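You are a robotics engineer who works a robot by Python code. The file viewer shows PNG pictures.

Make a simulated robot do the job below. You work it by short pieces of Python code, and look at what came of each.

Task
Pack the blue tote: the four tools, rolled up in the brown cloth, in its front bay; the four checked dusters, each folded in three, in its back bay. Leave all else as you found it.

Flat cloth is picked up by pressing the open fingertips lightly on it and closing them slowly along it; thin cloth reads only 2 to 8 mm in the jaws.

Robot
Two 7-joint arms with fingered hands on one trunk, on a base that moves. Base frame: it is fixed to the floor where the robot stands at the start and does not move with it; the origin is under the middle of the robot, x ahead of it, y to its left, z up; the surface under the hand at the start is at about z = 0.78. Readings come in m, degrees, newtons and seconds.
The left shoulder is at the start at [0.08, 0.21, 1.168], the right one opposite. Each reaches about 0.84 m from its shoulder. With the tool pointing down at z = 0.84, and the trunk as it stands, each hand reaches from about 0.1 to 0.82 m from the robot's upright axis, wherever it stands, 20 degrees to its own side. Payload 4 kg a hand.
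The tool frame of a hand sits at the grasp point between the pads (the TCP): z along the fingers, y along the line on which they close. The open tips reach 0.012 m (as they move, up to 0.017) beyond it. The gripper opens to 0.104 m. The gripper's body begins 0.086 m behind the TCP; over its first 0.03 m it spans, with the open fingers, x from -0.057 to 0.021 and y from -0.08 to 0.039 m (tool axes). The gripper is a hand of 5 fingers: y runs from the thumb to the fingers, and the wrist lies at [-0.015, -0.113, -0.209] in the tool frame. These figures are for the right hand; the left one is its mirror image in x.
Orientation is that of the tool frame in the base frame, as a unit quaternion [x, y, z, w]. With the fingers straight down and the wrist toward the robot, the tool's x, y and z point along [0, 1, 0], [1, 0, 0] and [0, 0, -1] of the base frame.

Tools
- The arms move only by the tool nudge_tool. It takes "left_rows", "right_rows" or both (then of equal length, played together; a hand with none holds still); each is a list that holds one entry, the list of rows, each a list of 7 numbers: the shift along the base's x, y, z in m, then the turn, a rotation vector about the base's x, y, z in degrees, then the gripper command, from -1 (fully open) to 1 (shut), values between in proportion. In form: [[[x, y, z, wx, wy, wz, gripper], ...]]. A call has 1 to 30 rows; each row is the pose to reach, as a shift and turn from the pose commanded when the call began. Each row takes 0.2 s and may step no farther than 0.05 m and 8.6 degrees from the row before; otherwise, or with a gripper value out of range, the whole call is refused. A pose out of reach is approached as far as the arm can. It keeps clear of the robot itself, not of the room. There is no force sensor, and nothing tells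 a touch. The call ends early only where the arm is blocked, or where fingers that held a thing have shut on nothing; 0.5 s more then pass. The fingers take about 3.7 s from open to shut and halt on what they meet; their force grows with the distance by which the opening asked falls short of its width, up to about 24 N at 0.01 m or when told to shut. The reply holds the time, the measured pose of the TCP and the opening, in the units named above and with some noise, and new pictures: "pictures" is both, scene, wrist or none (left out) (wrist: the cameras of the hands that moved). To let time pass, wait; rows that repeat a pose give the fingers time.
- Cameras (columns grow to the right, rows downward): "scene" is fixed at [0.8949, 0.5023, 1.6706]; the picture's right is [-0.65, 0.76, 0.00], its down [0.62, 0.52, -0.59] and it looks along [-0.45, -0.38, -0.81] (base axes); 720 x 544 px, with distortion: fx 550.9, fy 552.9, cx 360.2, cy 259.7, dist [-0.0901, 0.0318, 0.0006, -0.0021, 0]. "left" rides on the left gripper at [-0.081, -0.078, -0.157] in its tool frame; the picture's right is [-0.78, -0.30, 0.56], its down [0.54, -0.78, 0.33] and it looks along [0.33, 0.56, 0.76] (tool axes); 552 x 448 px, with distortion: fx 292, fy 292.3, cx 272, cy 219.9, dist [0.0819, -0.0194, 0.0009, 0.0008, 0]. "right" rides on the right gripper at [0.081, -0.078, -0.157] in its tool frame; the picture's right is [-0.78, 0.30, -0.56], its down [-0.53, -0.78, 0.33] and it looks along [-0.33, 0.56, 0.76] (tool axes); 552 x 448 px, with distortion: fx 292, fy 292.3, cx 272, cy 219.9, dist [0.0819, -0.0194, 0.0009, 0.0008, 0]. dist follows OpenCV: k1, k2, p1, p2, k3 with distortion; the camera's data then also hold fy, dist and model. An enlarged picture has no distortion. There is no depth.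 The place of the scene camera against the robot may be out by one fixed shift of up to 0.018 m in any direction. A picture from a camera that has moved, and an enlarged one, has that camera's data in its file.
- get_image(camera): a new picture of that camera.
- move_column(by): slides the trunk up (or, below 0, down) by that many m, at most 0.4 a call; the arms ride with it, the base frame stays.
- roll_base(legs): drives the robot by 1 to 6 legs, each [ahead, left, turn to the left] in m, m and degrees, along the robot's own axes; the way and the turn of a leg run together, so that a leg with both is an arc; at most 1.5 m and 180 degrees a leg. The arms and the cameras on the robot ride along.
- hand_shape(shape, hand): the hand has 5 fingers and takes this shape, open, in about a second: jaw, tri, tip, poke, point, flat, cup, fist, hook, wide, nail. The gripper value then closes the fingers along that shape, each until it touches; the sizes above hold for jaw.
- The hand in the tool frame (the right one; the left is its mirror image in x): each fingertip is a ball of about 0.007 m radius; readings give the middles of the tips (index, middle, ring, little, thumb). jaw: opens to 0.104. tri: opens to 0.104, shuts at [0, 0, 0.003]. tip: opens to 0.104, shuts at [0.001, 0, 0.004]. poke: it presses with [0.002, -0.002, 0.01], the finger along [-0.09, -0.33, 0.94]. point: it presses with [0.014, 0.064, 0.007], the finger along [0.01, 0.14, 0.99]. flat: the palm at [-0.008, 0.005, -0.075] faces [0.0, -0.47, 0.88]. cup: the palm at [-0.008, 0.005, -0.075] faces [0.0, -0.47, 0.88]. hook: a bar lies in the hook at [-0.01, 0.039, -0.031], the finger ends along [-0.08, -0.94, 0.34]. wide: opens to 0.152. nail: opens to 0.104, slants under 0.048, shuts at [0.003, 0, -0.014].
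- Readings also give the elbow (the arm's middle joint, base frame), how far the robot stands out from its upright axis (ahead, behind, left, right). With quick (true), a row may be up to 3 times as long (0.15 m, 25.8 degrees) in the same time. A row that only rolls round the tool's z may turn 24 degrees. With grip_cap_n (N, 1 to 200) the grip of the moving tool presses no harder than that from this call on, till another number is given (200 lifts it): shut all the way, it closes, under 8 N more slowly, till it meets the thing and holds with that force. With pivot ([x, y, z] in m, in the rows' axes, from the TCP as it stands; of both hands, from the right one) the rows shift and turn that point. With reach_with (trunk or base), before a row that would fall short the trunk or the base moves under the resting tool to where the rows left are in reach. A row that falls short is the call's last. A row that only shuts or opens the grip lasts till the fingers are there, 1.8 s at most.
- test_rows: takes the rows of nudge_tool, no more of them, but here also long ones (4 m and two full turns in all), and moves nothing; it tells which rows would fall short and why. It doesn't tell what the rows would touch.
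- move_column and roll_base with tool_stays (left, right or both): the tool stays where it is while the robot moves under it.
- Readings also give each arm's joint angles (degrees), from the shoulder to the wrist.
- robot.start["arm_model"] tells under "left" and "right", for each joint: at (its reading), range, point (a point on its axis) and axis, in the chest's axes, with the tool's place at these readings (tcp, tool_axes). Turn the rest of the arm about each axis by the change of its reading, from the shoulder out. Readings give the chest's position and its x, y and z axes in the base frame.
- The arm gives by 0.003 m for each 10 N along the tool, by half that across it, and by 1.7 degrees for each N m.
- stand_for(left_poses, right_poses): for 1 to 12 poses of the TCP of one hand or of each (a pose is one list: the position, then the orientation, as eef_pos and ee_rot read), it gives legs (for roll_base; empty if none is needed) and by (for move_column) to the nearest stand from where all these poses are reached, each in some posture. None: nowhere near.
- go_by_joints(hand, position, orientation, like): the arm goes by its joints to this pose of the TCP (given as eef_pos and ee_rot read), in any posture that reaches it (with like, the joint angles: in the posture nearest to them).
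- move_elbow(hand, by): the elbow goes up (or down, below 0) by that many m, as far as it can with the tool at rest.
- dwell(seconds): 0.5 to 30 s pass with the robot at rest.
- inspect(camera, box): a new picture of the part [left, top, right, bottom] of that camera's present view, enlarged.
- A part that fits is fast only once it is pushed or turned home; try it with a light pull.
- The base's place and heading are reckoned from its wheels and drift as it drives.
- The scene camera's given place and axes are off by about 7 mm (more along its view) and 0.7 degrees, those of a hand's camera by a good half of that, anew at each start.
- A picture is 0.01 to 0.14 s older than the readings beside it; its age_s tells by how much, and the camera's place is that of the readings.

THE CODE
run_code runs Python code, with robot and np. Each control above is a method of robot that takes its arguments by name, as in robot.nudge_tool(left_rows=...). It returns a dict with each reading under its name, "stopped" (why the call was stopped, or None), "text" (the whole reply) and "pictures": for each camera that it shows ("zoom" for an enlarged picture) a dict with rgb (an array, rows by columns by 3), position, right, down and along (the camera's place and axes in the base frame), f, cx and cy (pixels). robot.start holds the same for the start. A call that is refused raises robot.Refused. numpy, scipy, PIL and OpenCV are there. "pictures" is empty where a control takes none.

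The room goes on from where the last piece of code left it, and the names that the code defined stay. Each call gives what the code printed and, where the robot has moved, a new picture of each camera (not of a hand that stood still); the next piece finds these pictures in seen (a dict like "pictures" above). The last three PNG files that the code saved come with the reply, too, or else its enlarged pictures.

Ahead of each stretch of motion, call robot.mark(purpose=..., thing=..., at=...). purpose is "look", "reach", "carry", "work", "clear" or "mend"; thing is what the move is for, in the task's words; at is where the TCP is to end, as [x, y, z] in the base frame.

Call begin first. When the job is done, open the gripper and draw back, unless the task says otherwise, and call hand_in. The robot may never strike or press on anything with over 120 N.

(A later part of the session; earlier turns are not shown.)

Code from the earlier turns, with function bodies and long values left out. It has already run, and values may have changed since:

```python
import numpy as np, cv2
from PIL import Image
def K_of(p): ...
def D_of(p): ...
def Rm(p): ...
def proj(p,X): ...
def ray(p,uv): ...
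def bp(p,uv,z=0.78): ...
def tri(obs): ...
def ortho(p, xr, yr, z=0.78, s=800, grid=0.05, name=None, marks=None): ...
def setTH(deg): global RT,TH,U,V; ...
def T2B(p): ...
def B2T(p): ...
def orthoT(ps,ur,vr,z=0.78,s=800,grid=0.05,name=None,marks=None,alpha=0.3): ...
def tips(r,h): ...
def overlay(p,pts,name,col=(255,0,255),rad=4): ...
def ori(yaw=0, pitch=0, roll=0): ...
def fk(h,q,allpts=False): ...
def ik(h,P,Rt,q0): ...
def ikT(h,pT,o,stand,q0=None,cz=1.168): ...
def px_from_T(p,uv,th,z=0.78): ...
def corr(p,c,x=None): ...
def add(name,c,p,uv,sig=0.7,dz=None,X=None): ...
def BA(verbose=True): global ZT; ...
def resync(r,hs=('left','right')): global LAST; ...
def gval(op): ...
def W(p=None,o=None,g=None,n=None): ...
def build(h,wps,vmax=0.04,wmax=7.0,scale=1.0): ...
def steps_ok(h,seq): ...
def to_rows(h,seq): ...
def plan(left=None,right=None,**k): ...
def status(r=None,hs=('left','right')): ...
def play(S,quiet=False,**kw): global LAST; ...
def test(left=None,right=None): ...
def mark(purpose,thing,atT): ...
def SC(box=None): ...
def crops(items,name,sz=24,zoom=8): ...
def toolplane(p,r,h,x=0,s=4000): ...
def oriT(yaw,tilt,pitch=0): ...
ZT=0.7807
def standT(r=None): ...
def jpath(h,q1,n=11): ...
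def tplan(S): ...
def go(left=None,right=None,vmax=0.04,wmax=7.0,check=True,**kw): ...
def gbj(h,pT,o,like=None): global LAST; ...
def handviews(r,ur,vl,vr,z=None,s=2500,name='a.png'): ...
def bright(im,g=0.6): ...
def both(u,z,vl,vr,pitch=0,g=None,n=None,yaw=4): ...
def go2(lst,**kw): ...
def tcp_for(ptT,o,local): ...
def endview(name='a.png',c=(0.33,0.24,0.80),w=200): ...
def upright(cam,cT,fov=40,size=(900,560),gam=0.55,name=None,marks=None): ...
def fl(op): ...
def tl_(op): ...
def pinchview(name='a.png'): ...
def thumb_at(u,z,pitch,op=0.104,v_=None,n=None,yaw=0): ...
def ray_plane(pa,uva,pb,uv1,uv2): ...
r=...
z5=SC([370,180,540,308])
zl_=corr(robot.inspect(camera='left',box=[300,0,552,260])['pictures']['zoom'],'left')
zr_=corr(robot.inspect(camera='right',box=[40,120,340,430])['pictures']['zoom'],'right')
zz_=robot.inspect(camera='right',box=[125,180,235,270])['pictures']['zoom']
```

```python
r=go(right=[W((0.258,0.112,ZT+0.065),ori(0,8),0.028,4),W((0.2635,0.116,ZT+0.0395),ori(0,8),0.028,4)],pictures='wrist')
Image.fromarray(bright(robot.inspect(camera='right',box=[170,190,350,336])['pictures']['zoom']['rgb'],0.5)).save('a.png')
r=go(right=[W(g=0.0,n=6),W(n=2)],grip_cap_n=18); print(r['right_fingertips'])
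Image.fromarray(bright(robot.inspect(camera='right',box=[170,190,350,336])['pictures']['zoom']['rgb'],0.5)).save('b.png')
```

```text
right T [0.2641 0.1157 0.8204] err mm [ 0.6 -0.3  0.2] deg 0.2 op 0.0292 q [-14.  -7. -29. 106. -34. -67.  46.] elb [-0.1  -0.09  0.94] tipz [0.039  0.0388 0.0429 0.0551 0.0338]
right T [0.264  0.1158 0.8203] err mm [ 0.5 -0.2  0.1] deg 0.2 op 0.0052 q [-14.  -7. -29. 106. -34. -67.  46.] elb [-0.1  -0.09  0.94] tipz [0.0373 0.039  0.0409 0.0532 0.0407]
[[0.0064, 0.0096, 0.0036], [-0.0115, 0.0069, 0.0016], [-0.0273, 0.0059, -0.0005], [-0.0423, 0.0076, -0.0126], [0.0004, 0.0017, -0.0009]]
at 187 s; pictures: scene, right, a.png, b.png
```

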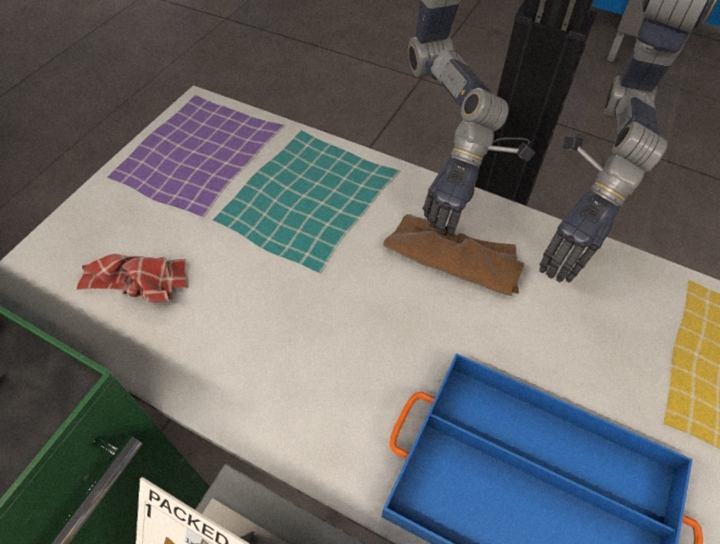

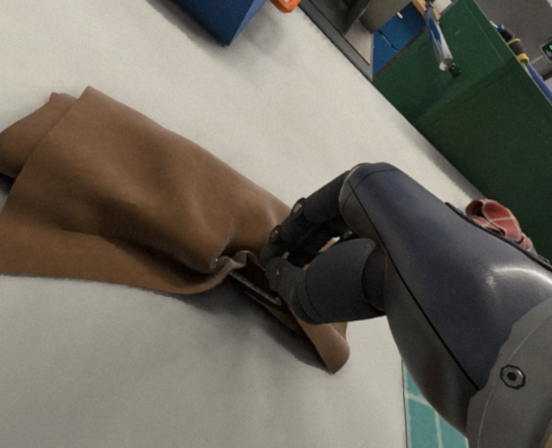

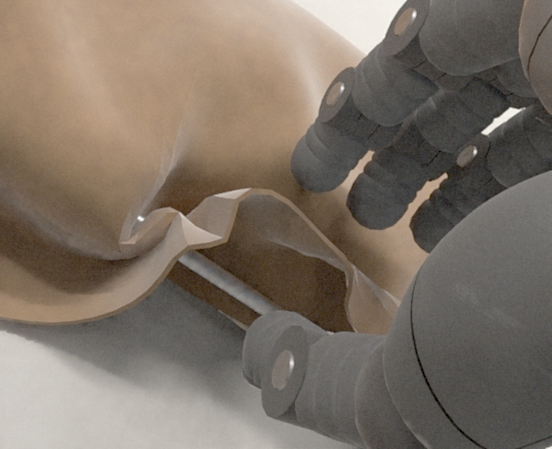

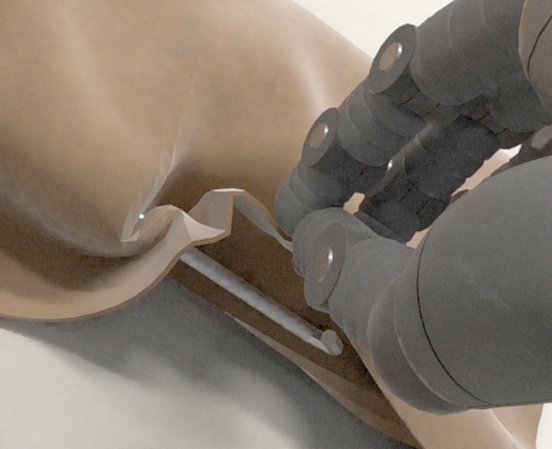

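```python
def snag(name):
    Image.fromarray(bright(robot.inspect(camera='right',box=[100,150,340,345])['pictures']['zoom']['rgb'],0.5)).save(name)
r=go(right=[W((0.247,0.075,ZT+0.038),None,0,7)]); snag('a.png')
z5=SC([370,180,540,308]); Image.fromarray(bright(z5['rgb'],0.8)).save('b.png')
```

```text
STOP stopped in row 6 (right hand): the held thing left the tool; the commanded pose is now the measured one
time_s: 188.1
left_eef_pos: [0.1897, 0.3816, 0.8643]
left_ee_rot: [0.718, 0.693, 0.048, 0.05]
left_opening: 0.0696
left_shape: jaw
left_fingertips: [[-0.0057, 0.0421, 0.0044], [0.0113, 0.0422, 0.0043], [0.0283, 0.0417, 0.0008], [0.0419, 0.044, -0.0134], [-0.001, -0.0421, 0.0031]]
left_joint angles: [-5.4, -15.1, 12.3, 120.8, 19.5, -63.8, -22.2]
left_elbow: [-0.22, 0.312, 0.954]
right_eef_pos: [0.2254, 0.1355, 0.8193]
right_ee_rot: [0.622, 0.78, 0.053, 0.042]
right_opening: 0.0
right_shape: jaw
right_fingertips: [[0.0056, 0.0051, 0.0052], [-0.0107, 0.0027, 0.0058], [-0.0266, 0.0006, 0.0003], [-
right T [0.2501 0.0813 0.8193] err mm [3.1 6.3 0.6] deg 0.3 op 0.0 q [-12. -14. -24. 111. -33. -61.  40.] elb [-0.14 -0.1   0.95] tipz [0.0341 0.0332 0.0384 0.0504 0.0338]
Traceback (most recent call last):
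  File "code77", line 4, in <module>
    r=go(right=[W((0.247,0.075,ZT+0.038),None,0,7)]); snag('a.png')
  File "code35", line 19, in go
    return play(S,**kw)
  File "code8", line 57, in play
    print('STOP',r['stopped']); print(r['text'][:600]); status(r,S.keys()); resync(r,list(S.keys())); raise RuntimeError('stopped')
                                                                                                      ^^^^^^^^^^^^^^^^^^^^^^^^^^^^^
RuntimeError: stopped
at 188 s; pictures: scene, right
```

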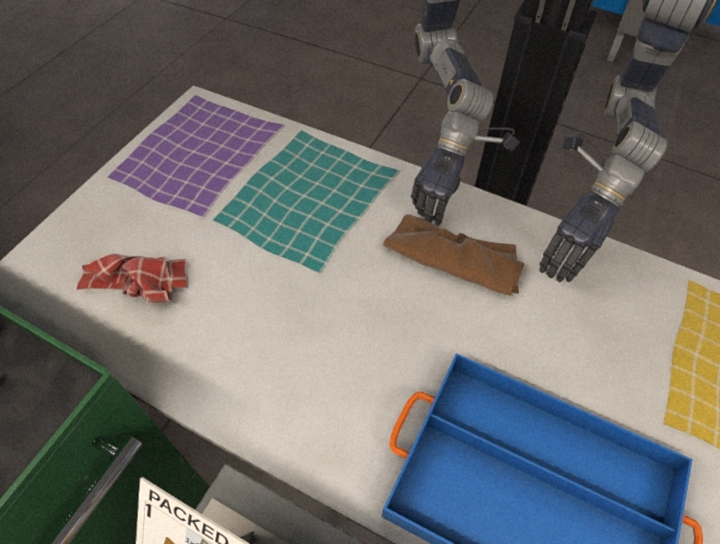

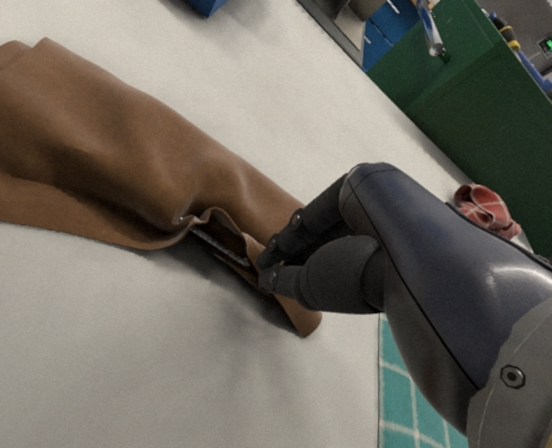

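```python
mark('mend',"the red tool, whose hook has gone through the cloth",(0.265,0.26,0.793))
r=go(left=[W((0.285,0.335,0.83),ori(-55,15),0.028,8)],right=[W((0.262,0.075,0.85),ori(0,4),0.0,3),W((0.295,0.075,0.85),ori(8,2),0.0,5)],pictures='wrist')
vp=upright('left',(0.29,0.26,0.79),fov=36,gam=0.45,name='a.png')
Image.fromarray(bright(SC([490,235,540,300])['rgb'],0.6)).save('b.png')
```

```text
left T [0.2859 0.334  0.8301] err mm [ 0.9 -1.   0.1] deg 0.2 op 0.0303 q [ -1.   2.  29.  97.  51. -90. -79.] elb [-0.06  0.34  0.94] tipz [0.0509 0.0512 0.0544 0.0717 0.041 ]
right T [0.2956 0.075  0.8501] err mm [0.6 0.  0.1] deg 0.2 op 0.0 q [ -8.  -1. -19. 110. -13. -72.  19.] elb [-0.07 -0.08  0.94] tipz [0.0641 0.0655 0.0699 0.082  0.0661]
at 193 s; pictures: scene, right, left, a.png, b.png
```

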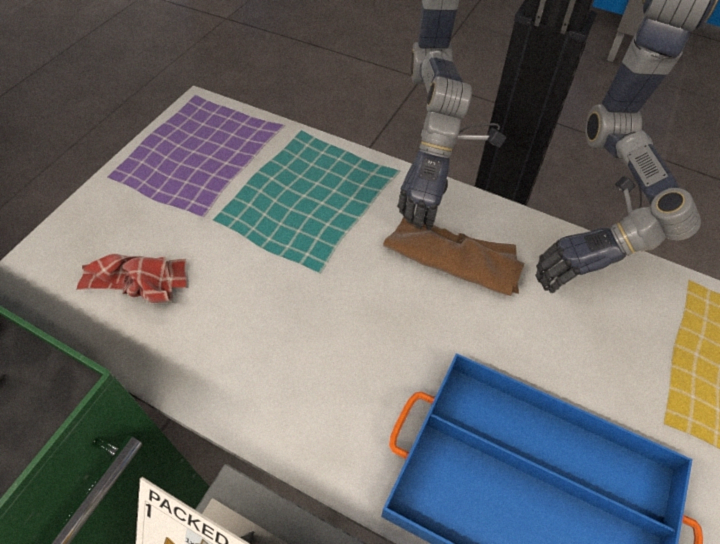

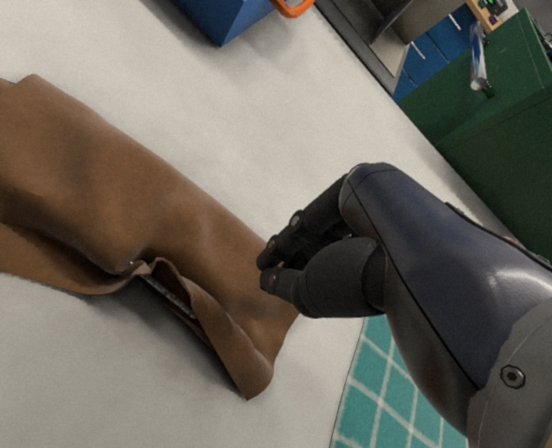

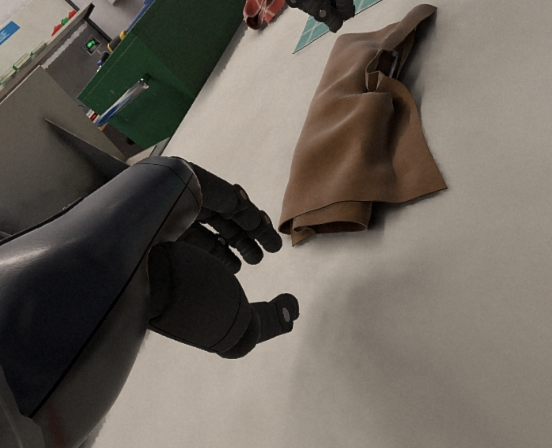

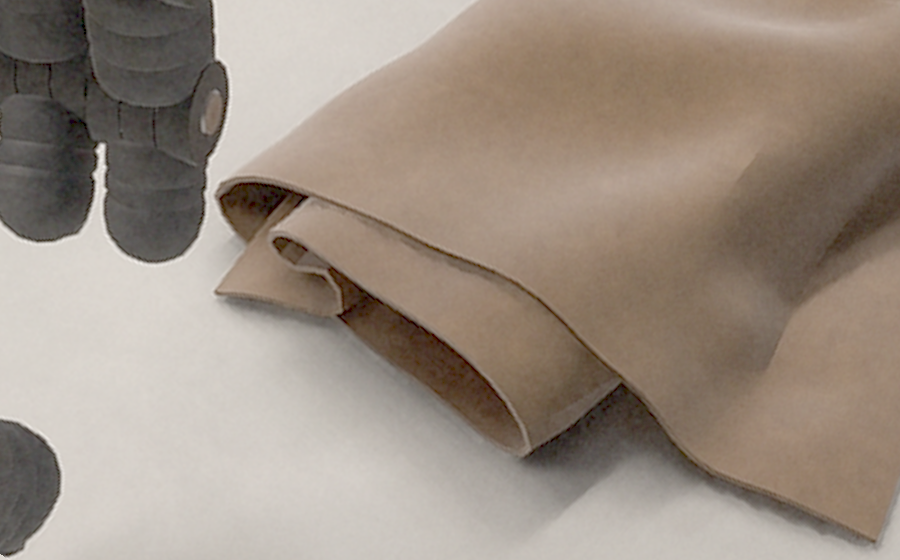

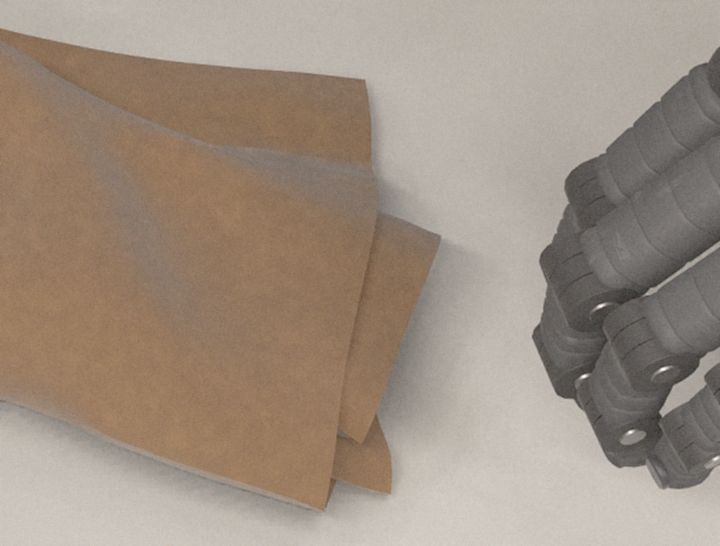

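```python
zA=corr(robot.inspect(camera='right',box=[100,230,230,335])['pictures']['zoom'],'right'); zB=corr(robot.inspect(camera='left',box=[330,20,440,110])['pictures']['zoom'],'left')
Image.fromarray(np.hstack([bright(zA['rgb'][:440],0.45),bright(zB['rgb'][:440],0.45)])).save('a.png')
vp=upright('left',(0.27,0.21,0.795),fov=42,gam=0.5,name='b.png')
```

```text
at 196 s; pictures: a.png, b.png
```

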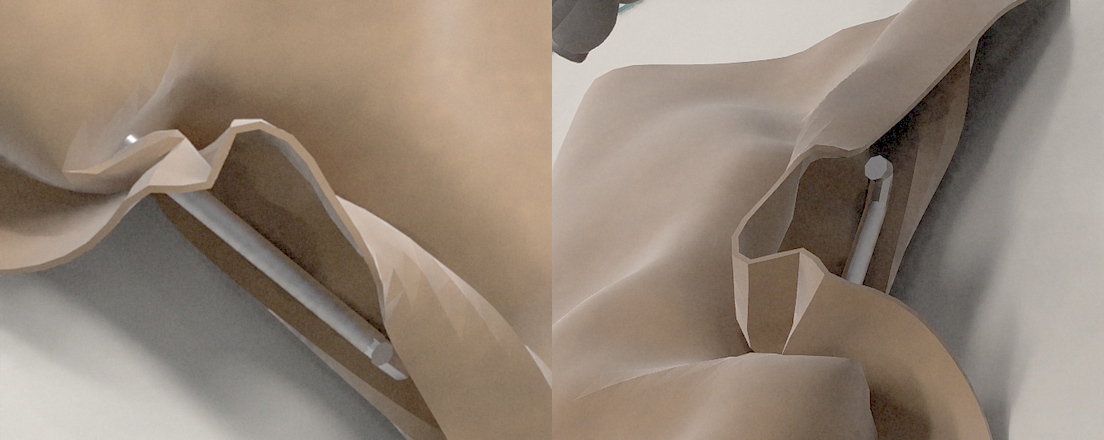

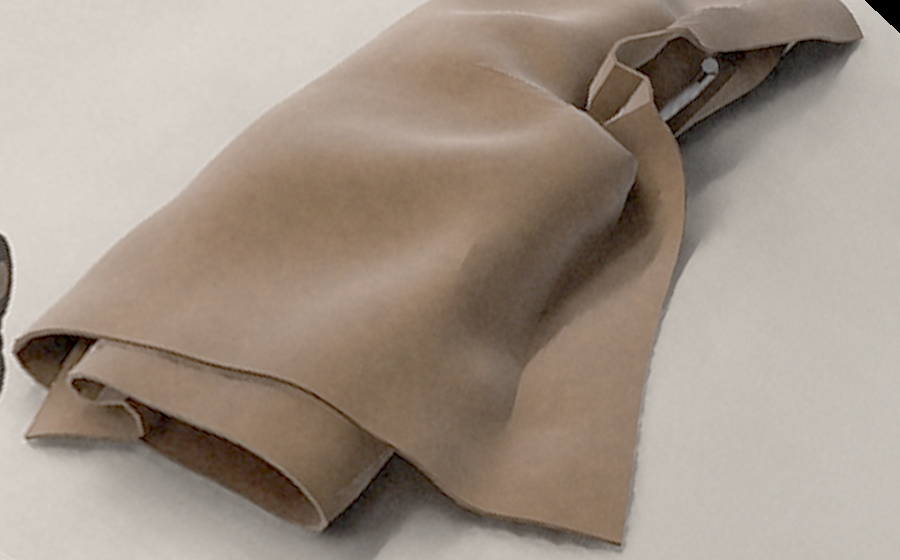

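```python
X,res=tri([(zA,(381,353)),(zB,(877-552,168))]); print('tip',B2T(X)-[0,0,ZT],res)
n1=np.cross(*ray(zA,[(180,197),(390,368)])); n2=np.cross(*ray(zB,[(853-552,282),(880-552,195)]))
d=np.cross(n1,n2); d/=np.linalg.norm(d); print('dir',B2T(d))
a=ray_plane(zA,(398,373),zB,(853-552,282),(880-552,195)); b=ray_plane(zA,(180,197),zB,(853-552,282),(880-552,195)); c=ray_plane(zA,(130,141),zB,(853-552,282),(880-552,195)); print(a,b,c)
dd=(b-a)/np.linalg.norm(b-a); print('neck',a+dd*0.058,'butt',a+dd*0.183)
pts=[a+dd*t+[0,0,ZT] for t in (0,0.058,0.1,0.14,0.183)]
vp=upright('left',(0.27,0.21,0.795),fov=42,gam=0.5,name='b.png',marks=pts)
```

```text
tip [0.259  0.0954 0.0198] [np.float64(0.00012540559971686784), np.float64(0.00012540559971683786)]
dir [-0.0808 -0.9957  0.0446]
[0.2588 0.0904 0.0166] [0.2621 0.1352 0.015 ] [0.2663 0.1466 0.0101]
neck [0.2631 0.1482 0.0146] butt [0.2723 0.2728 0.0103]
at 199 s; pictures: b.png
```

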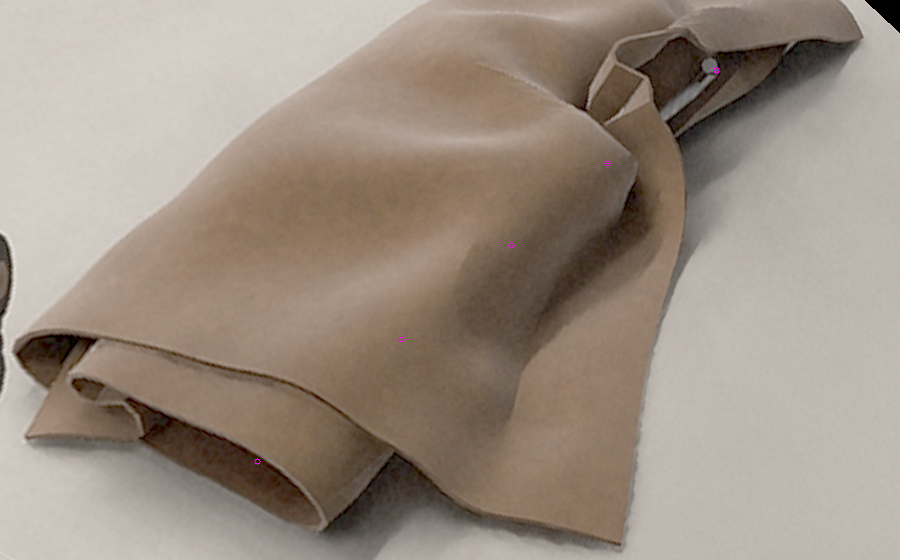

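```python
zS=SC([490,235,540,300])
for nm,a,b in (('near fold',(325,528),(440,236)),('S fold',(70,381),(360,442)),('lip corner',(25,437),(391,492)),('outer far',(14,345),(325,510)),('tail corner',(621,544),(365,79))):
    X,res=tri([(vp,a),(zS,b)]); print(nm,B2T(X)-[0,0,ZT],np.round(res,4))
z_=robot.inspect(camera='left',box=[280,180,400,270])['pictures']['zoom']; Image.fromarray(bright(z_['rgb'],0.35)).save('a.png')
```

```text
near fold [0.2512 0.2791 0.0109] [0.0004 0.0004]
S fold [0.3173 0.28   0.0124] [0.0013 0.0013]
lip corner [0.3209 0.2908 0.0036] [0.0012 0.0012]
outer far [0.3375 0.2783 0.0107] [0.0018 0.0018]
tail corner [0.2077 0.2477 0.0038] [0.0008 0.0008]
at 201 s; pictures: a.png
```

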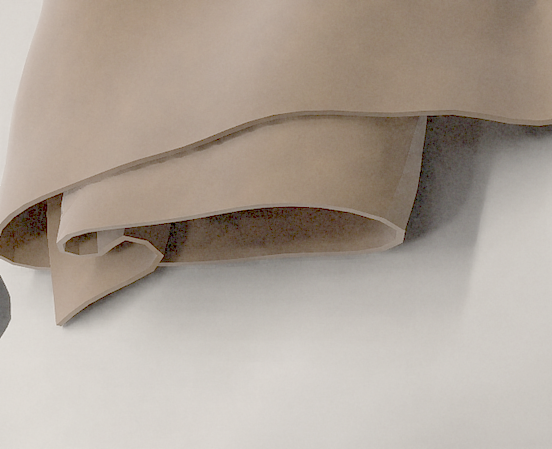

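```python
Lw=[W((0.275,0.335,0.815),ori(-22,6),0.027,4),W((0.2725,0.315,ZT+0.0125),ori(-4,1.5),0.027,5)]
Rw=[W((0.297,0.085,ZT+0.06),ori(35,0),0.0,5),W((0.298,0.098,ZT+0.046),ori(55,0),0.0,4)]
r=go(left=Lw,right=Rw)
r=go(left=[W((0.2705,0.252,ZT+0.0125),ori(-4,1.5),0.027,9)],pictures='wrist')
Image.fromarray(bright(robot.inspect(camera='left',box=[190,190,400,360])['pictures']['zoom']['rgb'],0.5)).save('a.png')
Image.fromarray(bright(SC([450,200,570,310])['rgb'],0.6)).save('b.png')
```

```text
left T [0.2738 0.3139 0.793 ] err mm [ 1.3 -1.1 -0.2] deg 0.4 op 0.0289 q [ -6. -15.   2. 110.   0. -56.   0.] elb [-0.14  0.36  0.95] tipz [0.0099 0.0094 0.0122 0.0254 0.0087]
right T [0.2981 0.0976 0.8265] err mm [ 0.1 -0.4 -0.2] deg 0.1 op 0.0 q [ -1.   6. -13.  99.  25. -76. -40.] elb [-0.03 -0.08  0.94] tipz [0.0403 0.0417 0.0461 0.0581 0.0433]
left T [0.2716 0.2509 0.7922] err mm [ 1.1 -1.1 -1. ] deg 0.4 op 0.027 q [-10. -12.  -9. 108. -13. -58.  17.] elb [-0.13  0.37  0.95] tipz [0.0089 0.0095 0.0114 0.024  0.0094]
at 210 s; pictures: scene, right, left, a.png, b.png
```

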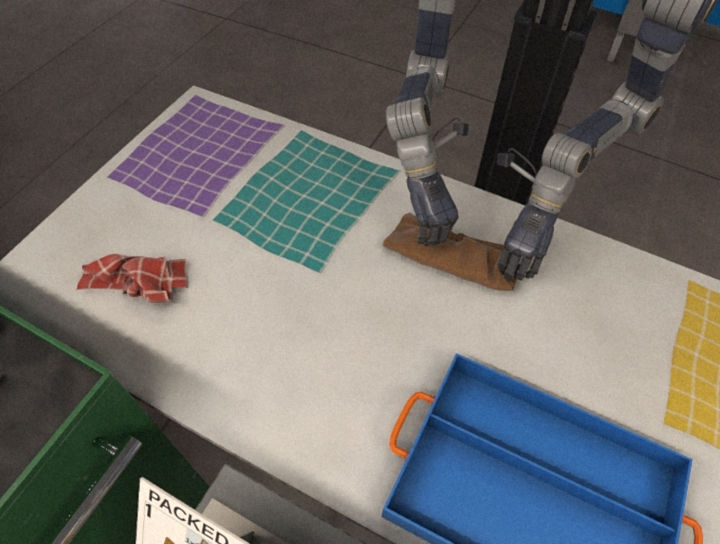

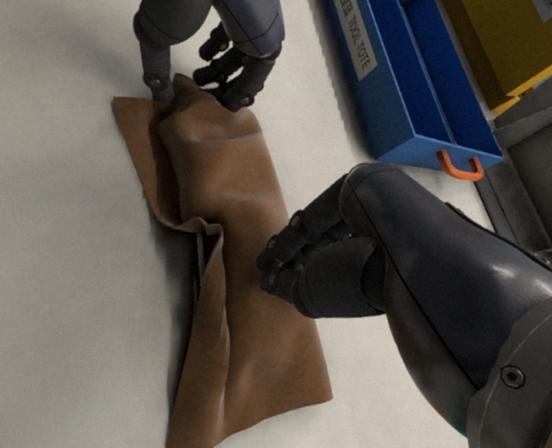

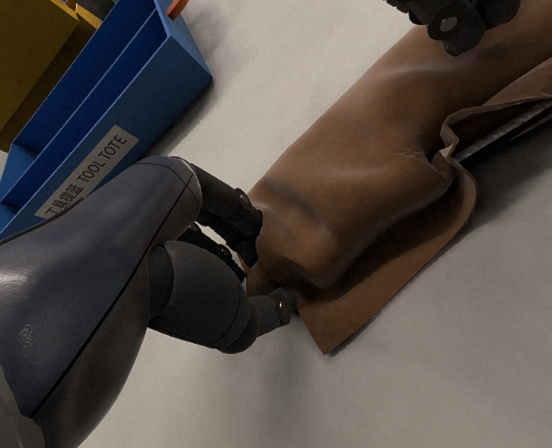

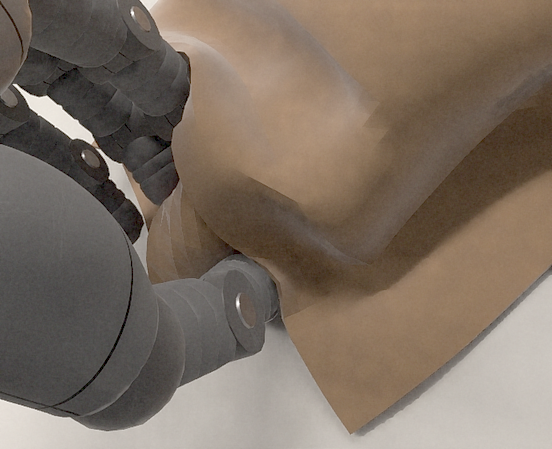

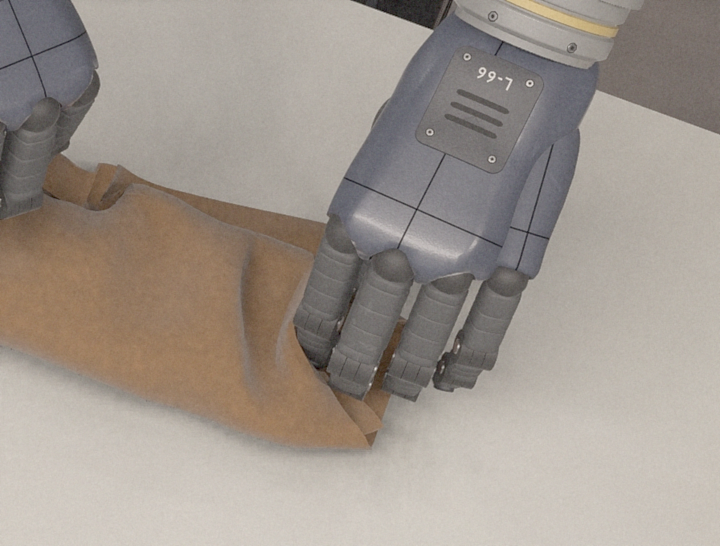

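```python
r=go(left=[W(g=0.008,n=5)],right=[W((0.298,0.098,ZT+0.040),None,0.0,4)],grip_cap_n=3); print(r['left_fingertips'])
Image.fromarray(bright(robot.inspect(camera='right',box=[110,30,290,176])['pictures']['zoom']['rgb'],0.5)).save('a.png')
```

```text
left T [0.2716 0.251  0.7926] err mm [ 1.1 -1.  -0.6] deg 0.5 op 0.0189 q [-10. -12.  -9. 108. -13. -58.  17.] elb [-0.13  0.37  0.95] tipz [0.0085 0.0085 0.013  0.0246 0.0097]
right T [0.298  0.0976 0.8202] err mm [-0.  -0.4 -0.5] deg 0.2 op 0.0 q [ -1.   6. -13.  98.  25. -75. -41.] elb [-0.03 -0.08  0.94] tipz [0.0345 0.0345 0.0395 0.0518 0.0359]
[[-0.0063, 0.0151, 0.0038], [0.011, 0.0171, 0.004], [0.0277, 0.0114, -0.0006], [0.0426, 0.0131, -0.012], [0.0003, -0.0159, 0.0017]]
at 214 s; pictures: scene, right, a.png
```

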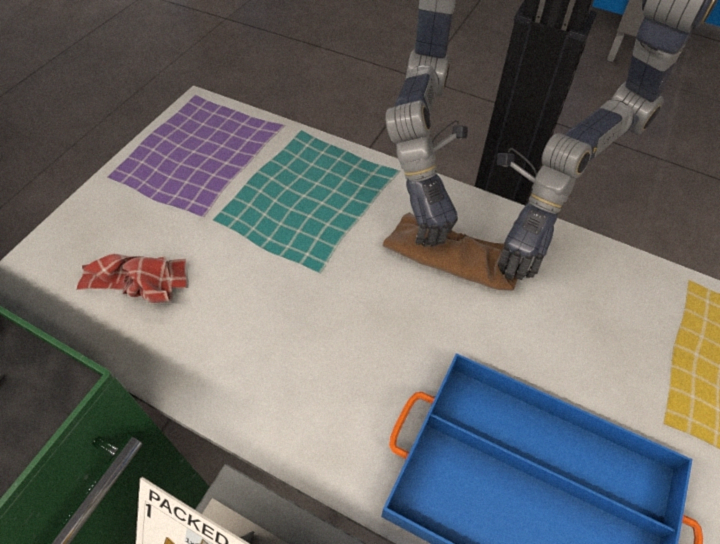

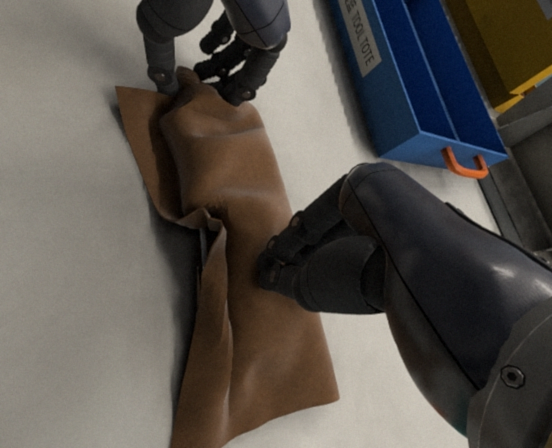

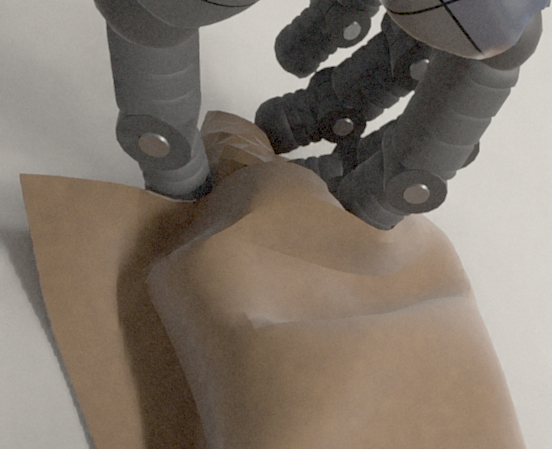

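```python
r=go(right=[W((0.298,0.098,ZT+0.036),None,0.0,2)])
r=go(left=[W((0.269,0.222,ZT+0.0135),None,0.008,7)],pictures='both'); print(r['left_fingertips'])
Image.fromarray(bright(robot.inspect(camera='right',box=[110,30,290,176])['pictures']['zoom']['rgb'],0.5)).save('a.png')
Image.fromarray(bright(SC([450,200,570,310])['rgb'],0.6)).save('b.png')
```

```text
right T [0.2982 0.0981 0.8168] err mm [0.2 0.1 0.1] deg 0.2 op 0.0 q [ -1.   6. -13.  98.  25. -75. -41.] elb [-0.03 -0.08  0.94] tipz [0.0311 0.0317 0.0361 0.0484 0.0325]
left T [0.2696 0.2211 0.7933] err mm [ 0.6 -0.9 -0.9] deg 0.5 op 0.0185 q [-12. -10. -14. 106. -18. -60.  24.] elb [-0.12  0.37  0.95] tipz [0.0092 0.01   0.0137 0.0253 0.0104]
[[-0.0063, 0.0151, 0.0038], [0.011, 0.0169, 0.0032], [0.0277, 0.0114, -0.0006], [0.0426, 0.0131, -0.012], [0.0003, -0.0159, 0.0017]]
at 218 s; pictures: scene, right, left, a.png, b.png
```

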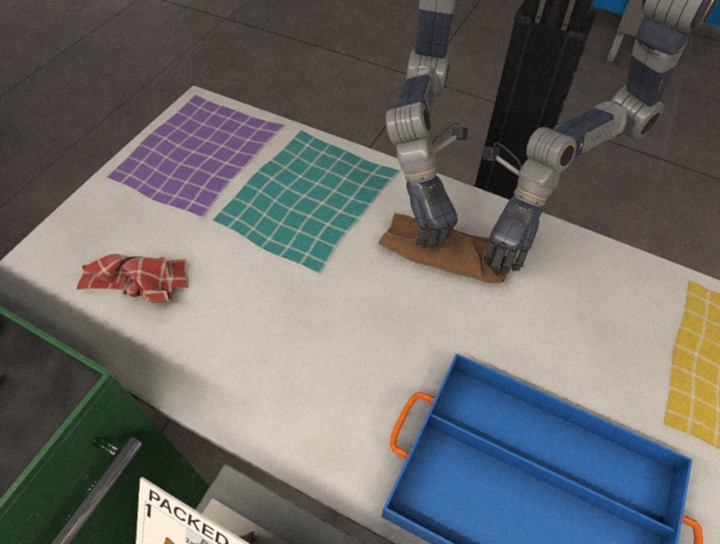

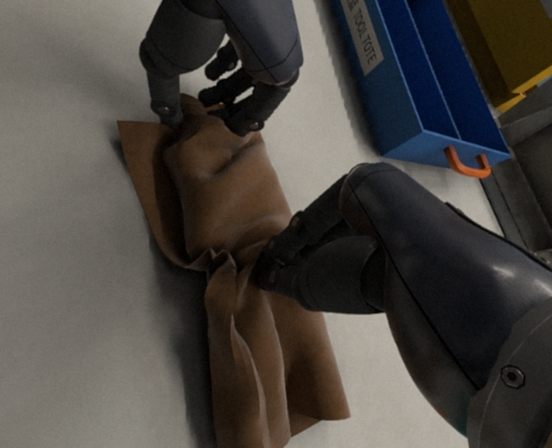

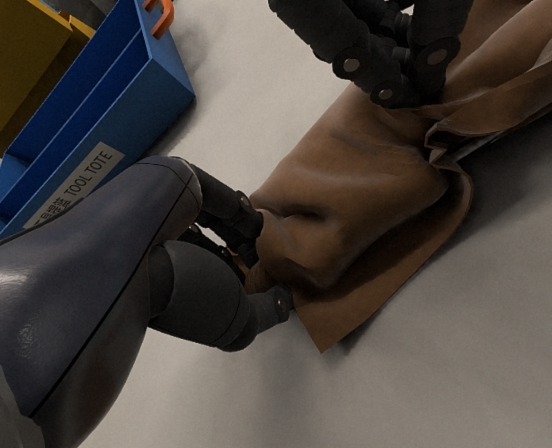

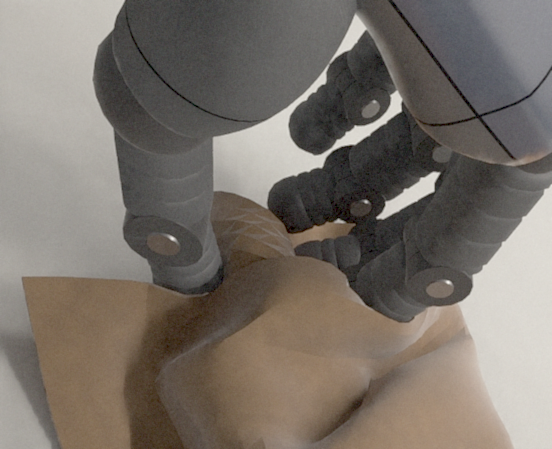

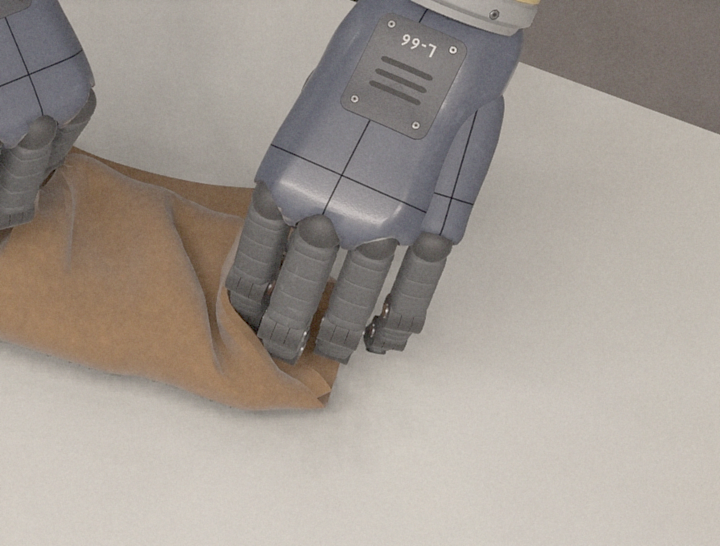

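```python
Lw=[W(None,None,0.008,2),W((0.2705,0.252,ZT+0.0135),None,0.008,7)]
Rw=[W((0.298,0.096,ZT+0.062),None,0.012,3),W((0.295,0.03,ZT+0.07),ori(20,1),0.065,9),W((0.293,0.018,ZT+0.058),ori(2,1),0.102,7)]
r=go(left=Lw,right=Rw,pictures='both'); print(r['left_fingertips'])
z5=SC([360,180,540,316]); Image.fromarray(bright(z5['rgb'],0.8)).save('b.png')
pr=corr(r['pictures']['right'],'right')
Image.fromarray(np.hstack([bright(orthoT(p,(0.19,0.38),(-0.05,0.2),z=ZT+0.012,s=2400,grid=0.02,marks=B2T(tips(r,'right'))),0.7) for p in ([z5],[pr])])).save('a.png')
```

```text
left T [0.2713 0.2511 0.7932] err mm [ 0.8 -0.9 -1. ] deg 0.4 op 0.0185 q [-10. -12.  -9. 108. -13. -58.  17.] elb [-0.13  0.37  0.95] tipz [0.0091 0.0089 0.0136 0.0251 0.0103]
right T [0.2927 0.0177 0.8386] err mm [-0.3 -0.3 -0.1] deg 0.2 op 0.1014 q [ -2.  -6. -15. 112. -11. -69.  14.] elb [-0.1  -0.08  0.94] tipz [0.0548 0.0549 0.0587 0.076  0.0546]
[[-0.0063, 0.0151, 0.0038], [0.0105, 0.0164, 0.0041], [0.0277, 0.0114, -0.0006], [0.0426, 0.0131, -0.012], [0.0003, -0.0159, 0.0017]]
at 222 s; pictures: scene, right, left, b.png, a.png
```

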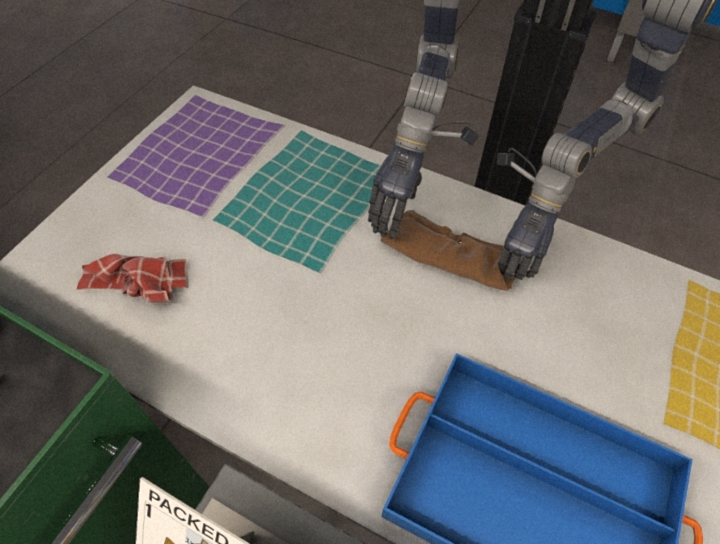

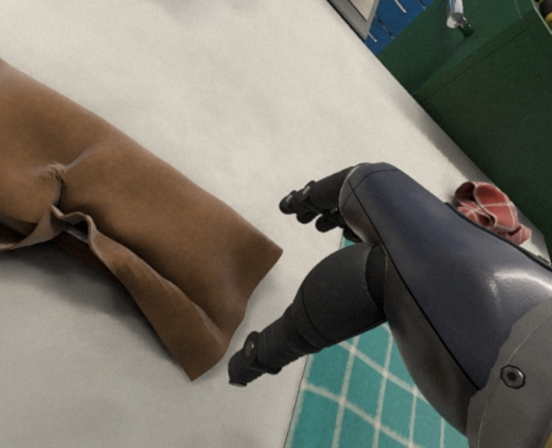

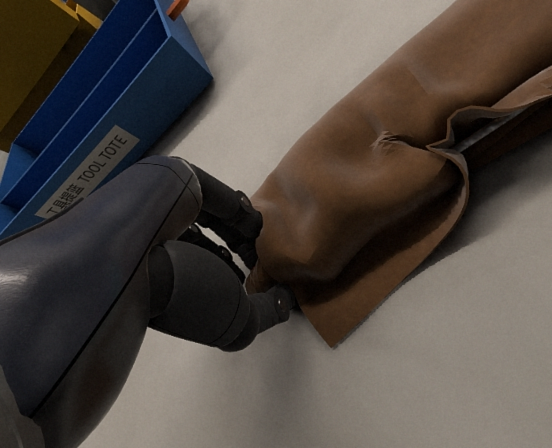

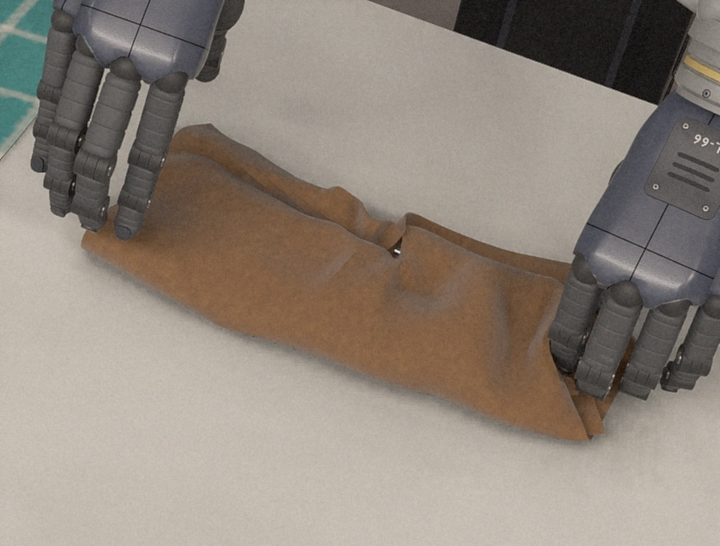

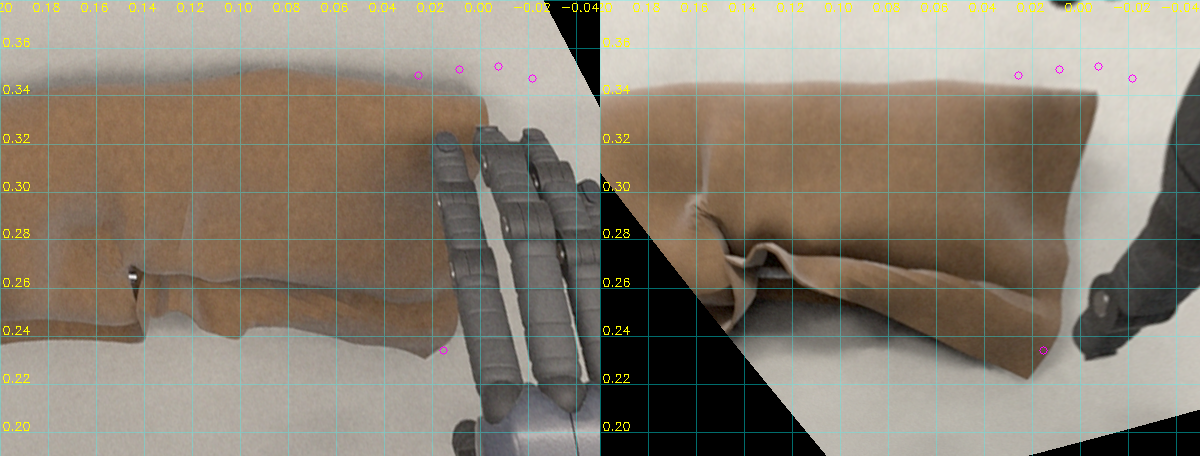

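```python
r=go(right=[W((0.290,0.022,ZT+0.0125),ori(2,1),0.102,5)])
r=go(right=[W((0.288,0.022,ZT+0.0125),ori(2,1),0.0,20),W(n=2)],grip_cap_n=24); print(r['right_fingertips'])
r=go(left=[W(g=0.0,n=3)],grip_cap_n=14,pictures='both'); print(r['left_fingertips'])
z5=SC([360,180,540,316]); Image.fromarray(bright(z5['rgb'],0.8)).save('b.png')
```

```text
right T [0.2903 0.0215 0.7932] err mm [ 0.3 -0.5  0. ] deg 0.2 op 0.101 q [ -2.  -9. -15. 106. -12. -60.  16.] elb [-0.11 -0.08  0.94] tipz [0.0094 0.0095 0.0133 0.0306 0.0092]
right T [0.289  0.0217 0.7937] err mm [ 1.  -0.3  0.5] deg 0.2 op 0.01 q [ -2.  -9. -15. 106. -13. -60.  17.] elb [-0.11 -0.08  0.94] tipz [0.0083 0.0103 0.0123 0.025  0.0135]
[[0.0081, 0.0186, 0.0051], [-0.0102, 0.0109, 0.0029], [-0.0277, 0.0083, 0.0009], [-0.0429, 0.0101, -0.0118], [0.0029, -0.0006, -0.0005]]
left T [0.2715 0.251  0.7934] err mm [ 1.  -1.  -0.8] deg 0.4 op 0.0126 q [-10. -12.  -9. 108. -13. -58.  17.] elb [-0.13  0.37  0.95] tipz [0.0088 0.0087 0.0133 0.0253 0.0095]
[[-0.0063, 0.0141, 0.0043], [0.0113, 0.0156, 0.0045], [0.0282, 0.0079, -0.0002], [0.0438, 0.0101, -0.0121], [-0.0014, -0.0128, 0.0028]]
at 232 s; pictures: scene, right, left, b.png
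```

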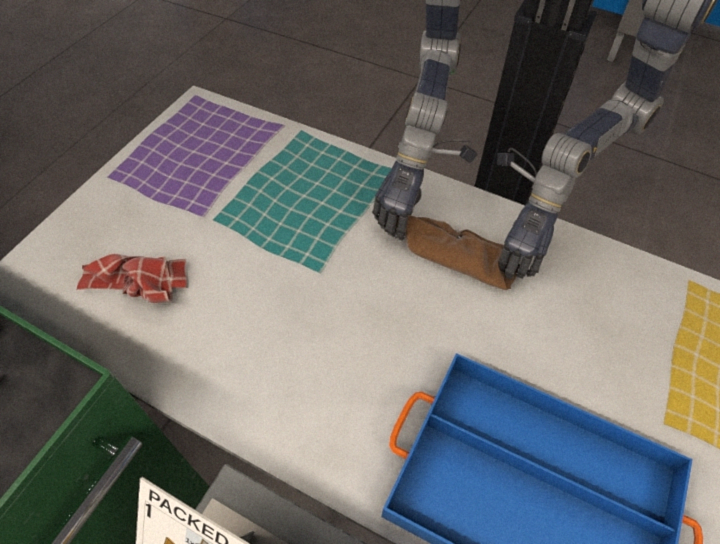

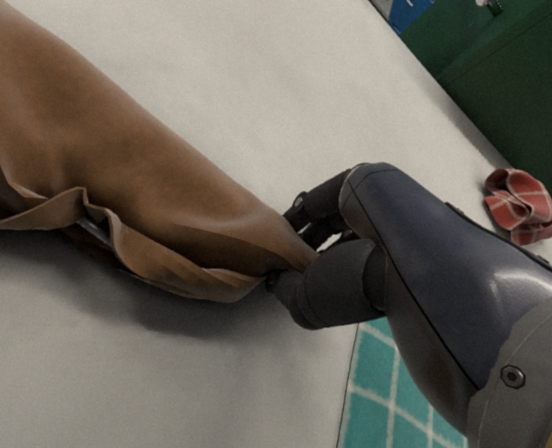

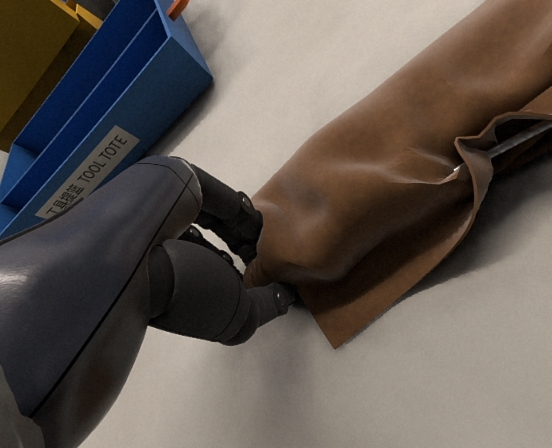

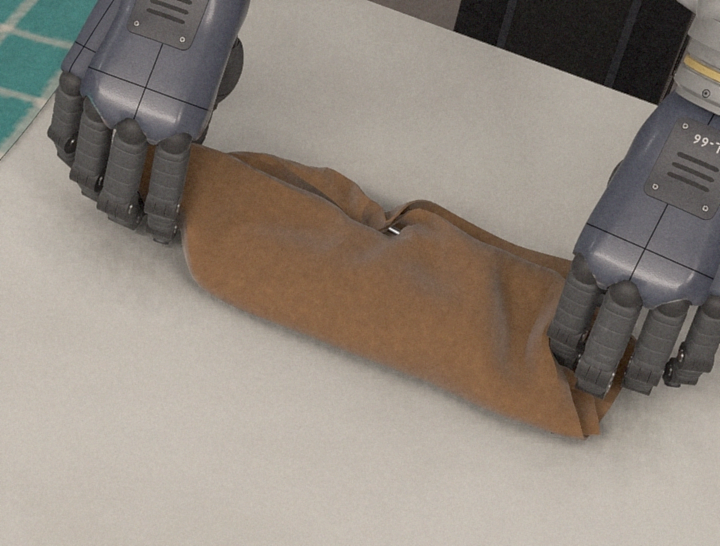

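```python
r=go(left=[W((0.2725,0.292,ZT+0.015),None,0.0,10)],pictures='both'); print(r['left_fingertips']); status(r,['right'])
z5=SC([370,180,570,331]); Image.fromarray(bright(z5['rgb'],0.8)).save('b.png')
Image.fromarray(bright(robot.get_image(camera='right')['pictures']['right']['rgb'],0.6)).save('a.png')
```

```text
left T [0.2735 0.2898 0.7948] err mm [ 1.  -2.2 -0.9] deg 0.3 op 0.0118 q [ -7. -14.  -2. 109.  -4. -58.   6.] elb [-0.14  0.36  0.95] tipz [0.0102 0.0099 0.0143 0.0262 0.011 ]
[[-0.0072, 0.0148, 0.0043], [0.0113, 0.0156, 0.0045], [0.0282, 0.0079, -0.0002], [0.0438, 0.0101, -0.0121], [-0.0023, -0.0134, 0.0028]]
right T [0.2886 0.023  0.7933] err mm [0.6 1.  0.1] deg 0.2 op 0.0067 q [ -2.  -9. -15. 106. -12. -60.  17.] elb [-0.11 -0.08  0.94] tipz [0.0085 0.0096 0.0135 0.0254 0.0127]
at 236 s; pictures: scene, right, left, b.png, a.png
```

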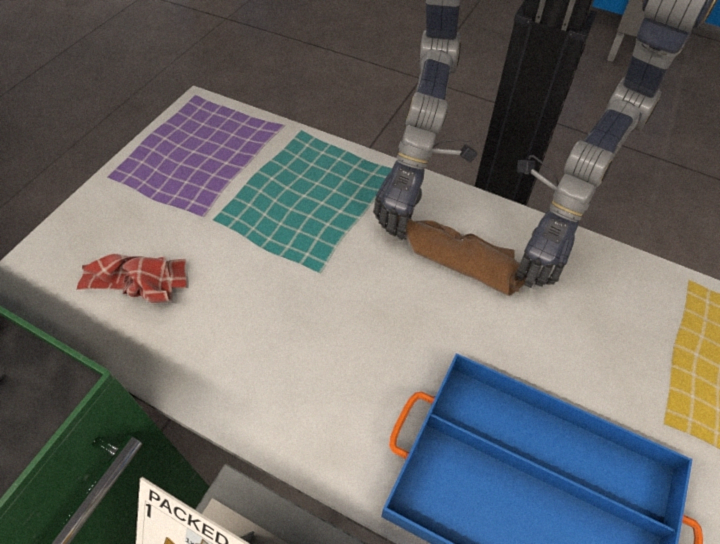

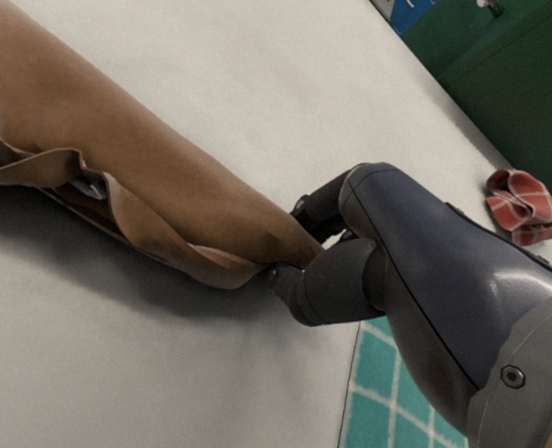

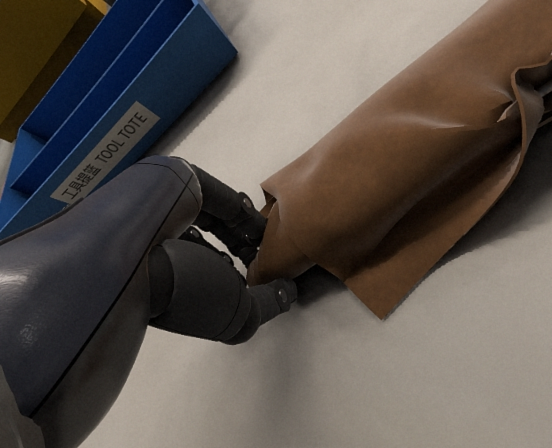

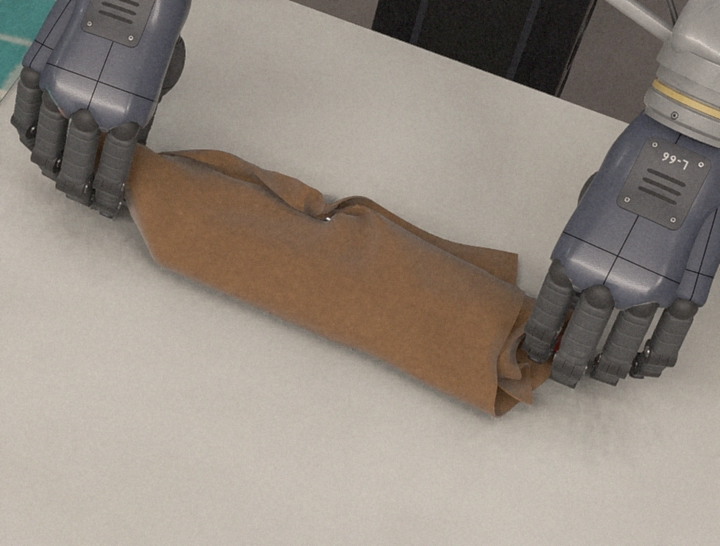

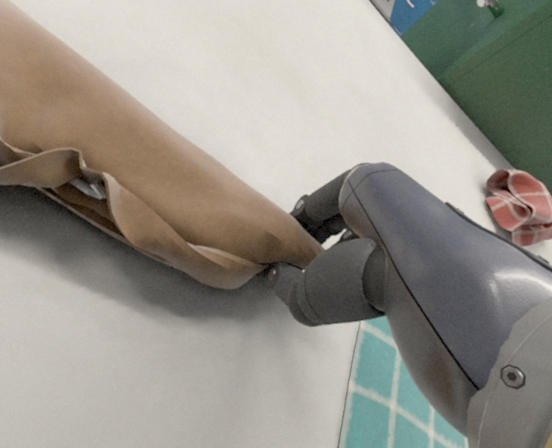

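```python
r=go(left=[W((0.274,0.322,ZT+0.015),None,0.0,9)],pictures='both'); print(r['left_fingertips']); status(r,['right'])
z5=SC([370,180,570,331]); Image.fromarray(bright(z5['rgb'],0.8)).save('b.png')
Image.fromarray(bright(robot.inspect(camera='right',box=[0,80,200,242])['pictures']['zoom']['rgb'],0.5)).save('a.png')
```

```text
left T [0.275  0.3154 0.7954] err mm [ 1.  -6.6 -0.3] deg 0.7 op 0.0092 q [ -6. -14.   3. 110.   2. -57.  -2.] elb [-0.14  0.36  0.95] tipz [0.0101 0.0116 0.0149 0.0262 0.0121]
[[-0.0085, 0.0148, 0.0051], [0.0104, 0.0138, 0.0034], [0.0283, 0.0066, -0.0003], [0.0429, 0.0081, -0.0117], [-0.0063, -0.0115, 0.0024]]
right T [0.2872 0.0267 0.7932] err mm [-0.8  4.7  0. ] deg 0.7 op 0.0059 q [ -2.  -9. -15. 106. -12. -60.  16.] elb [-0.11 -0.08  0.95] tipz [0.008  0.012  0.0132 0.0241 0.0146]
at 243 s; pictures: scene, right, left, b.png, a.png
```

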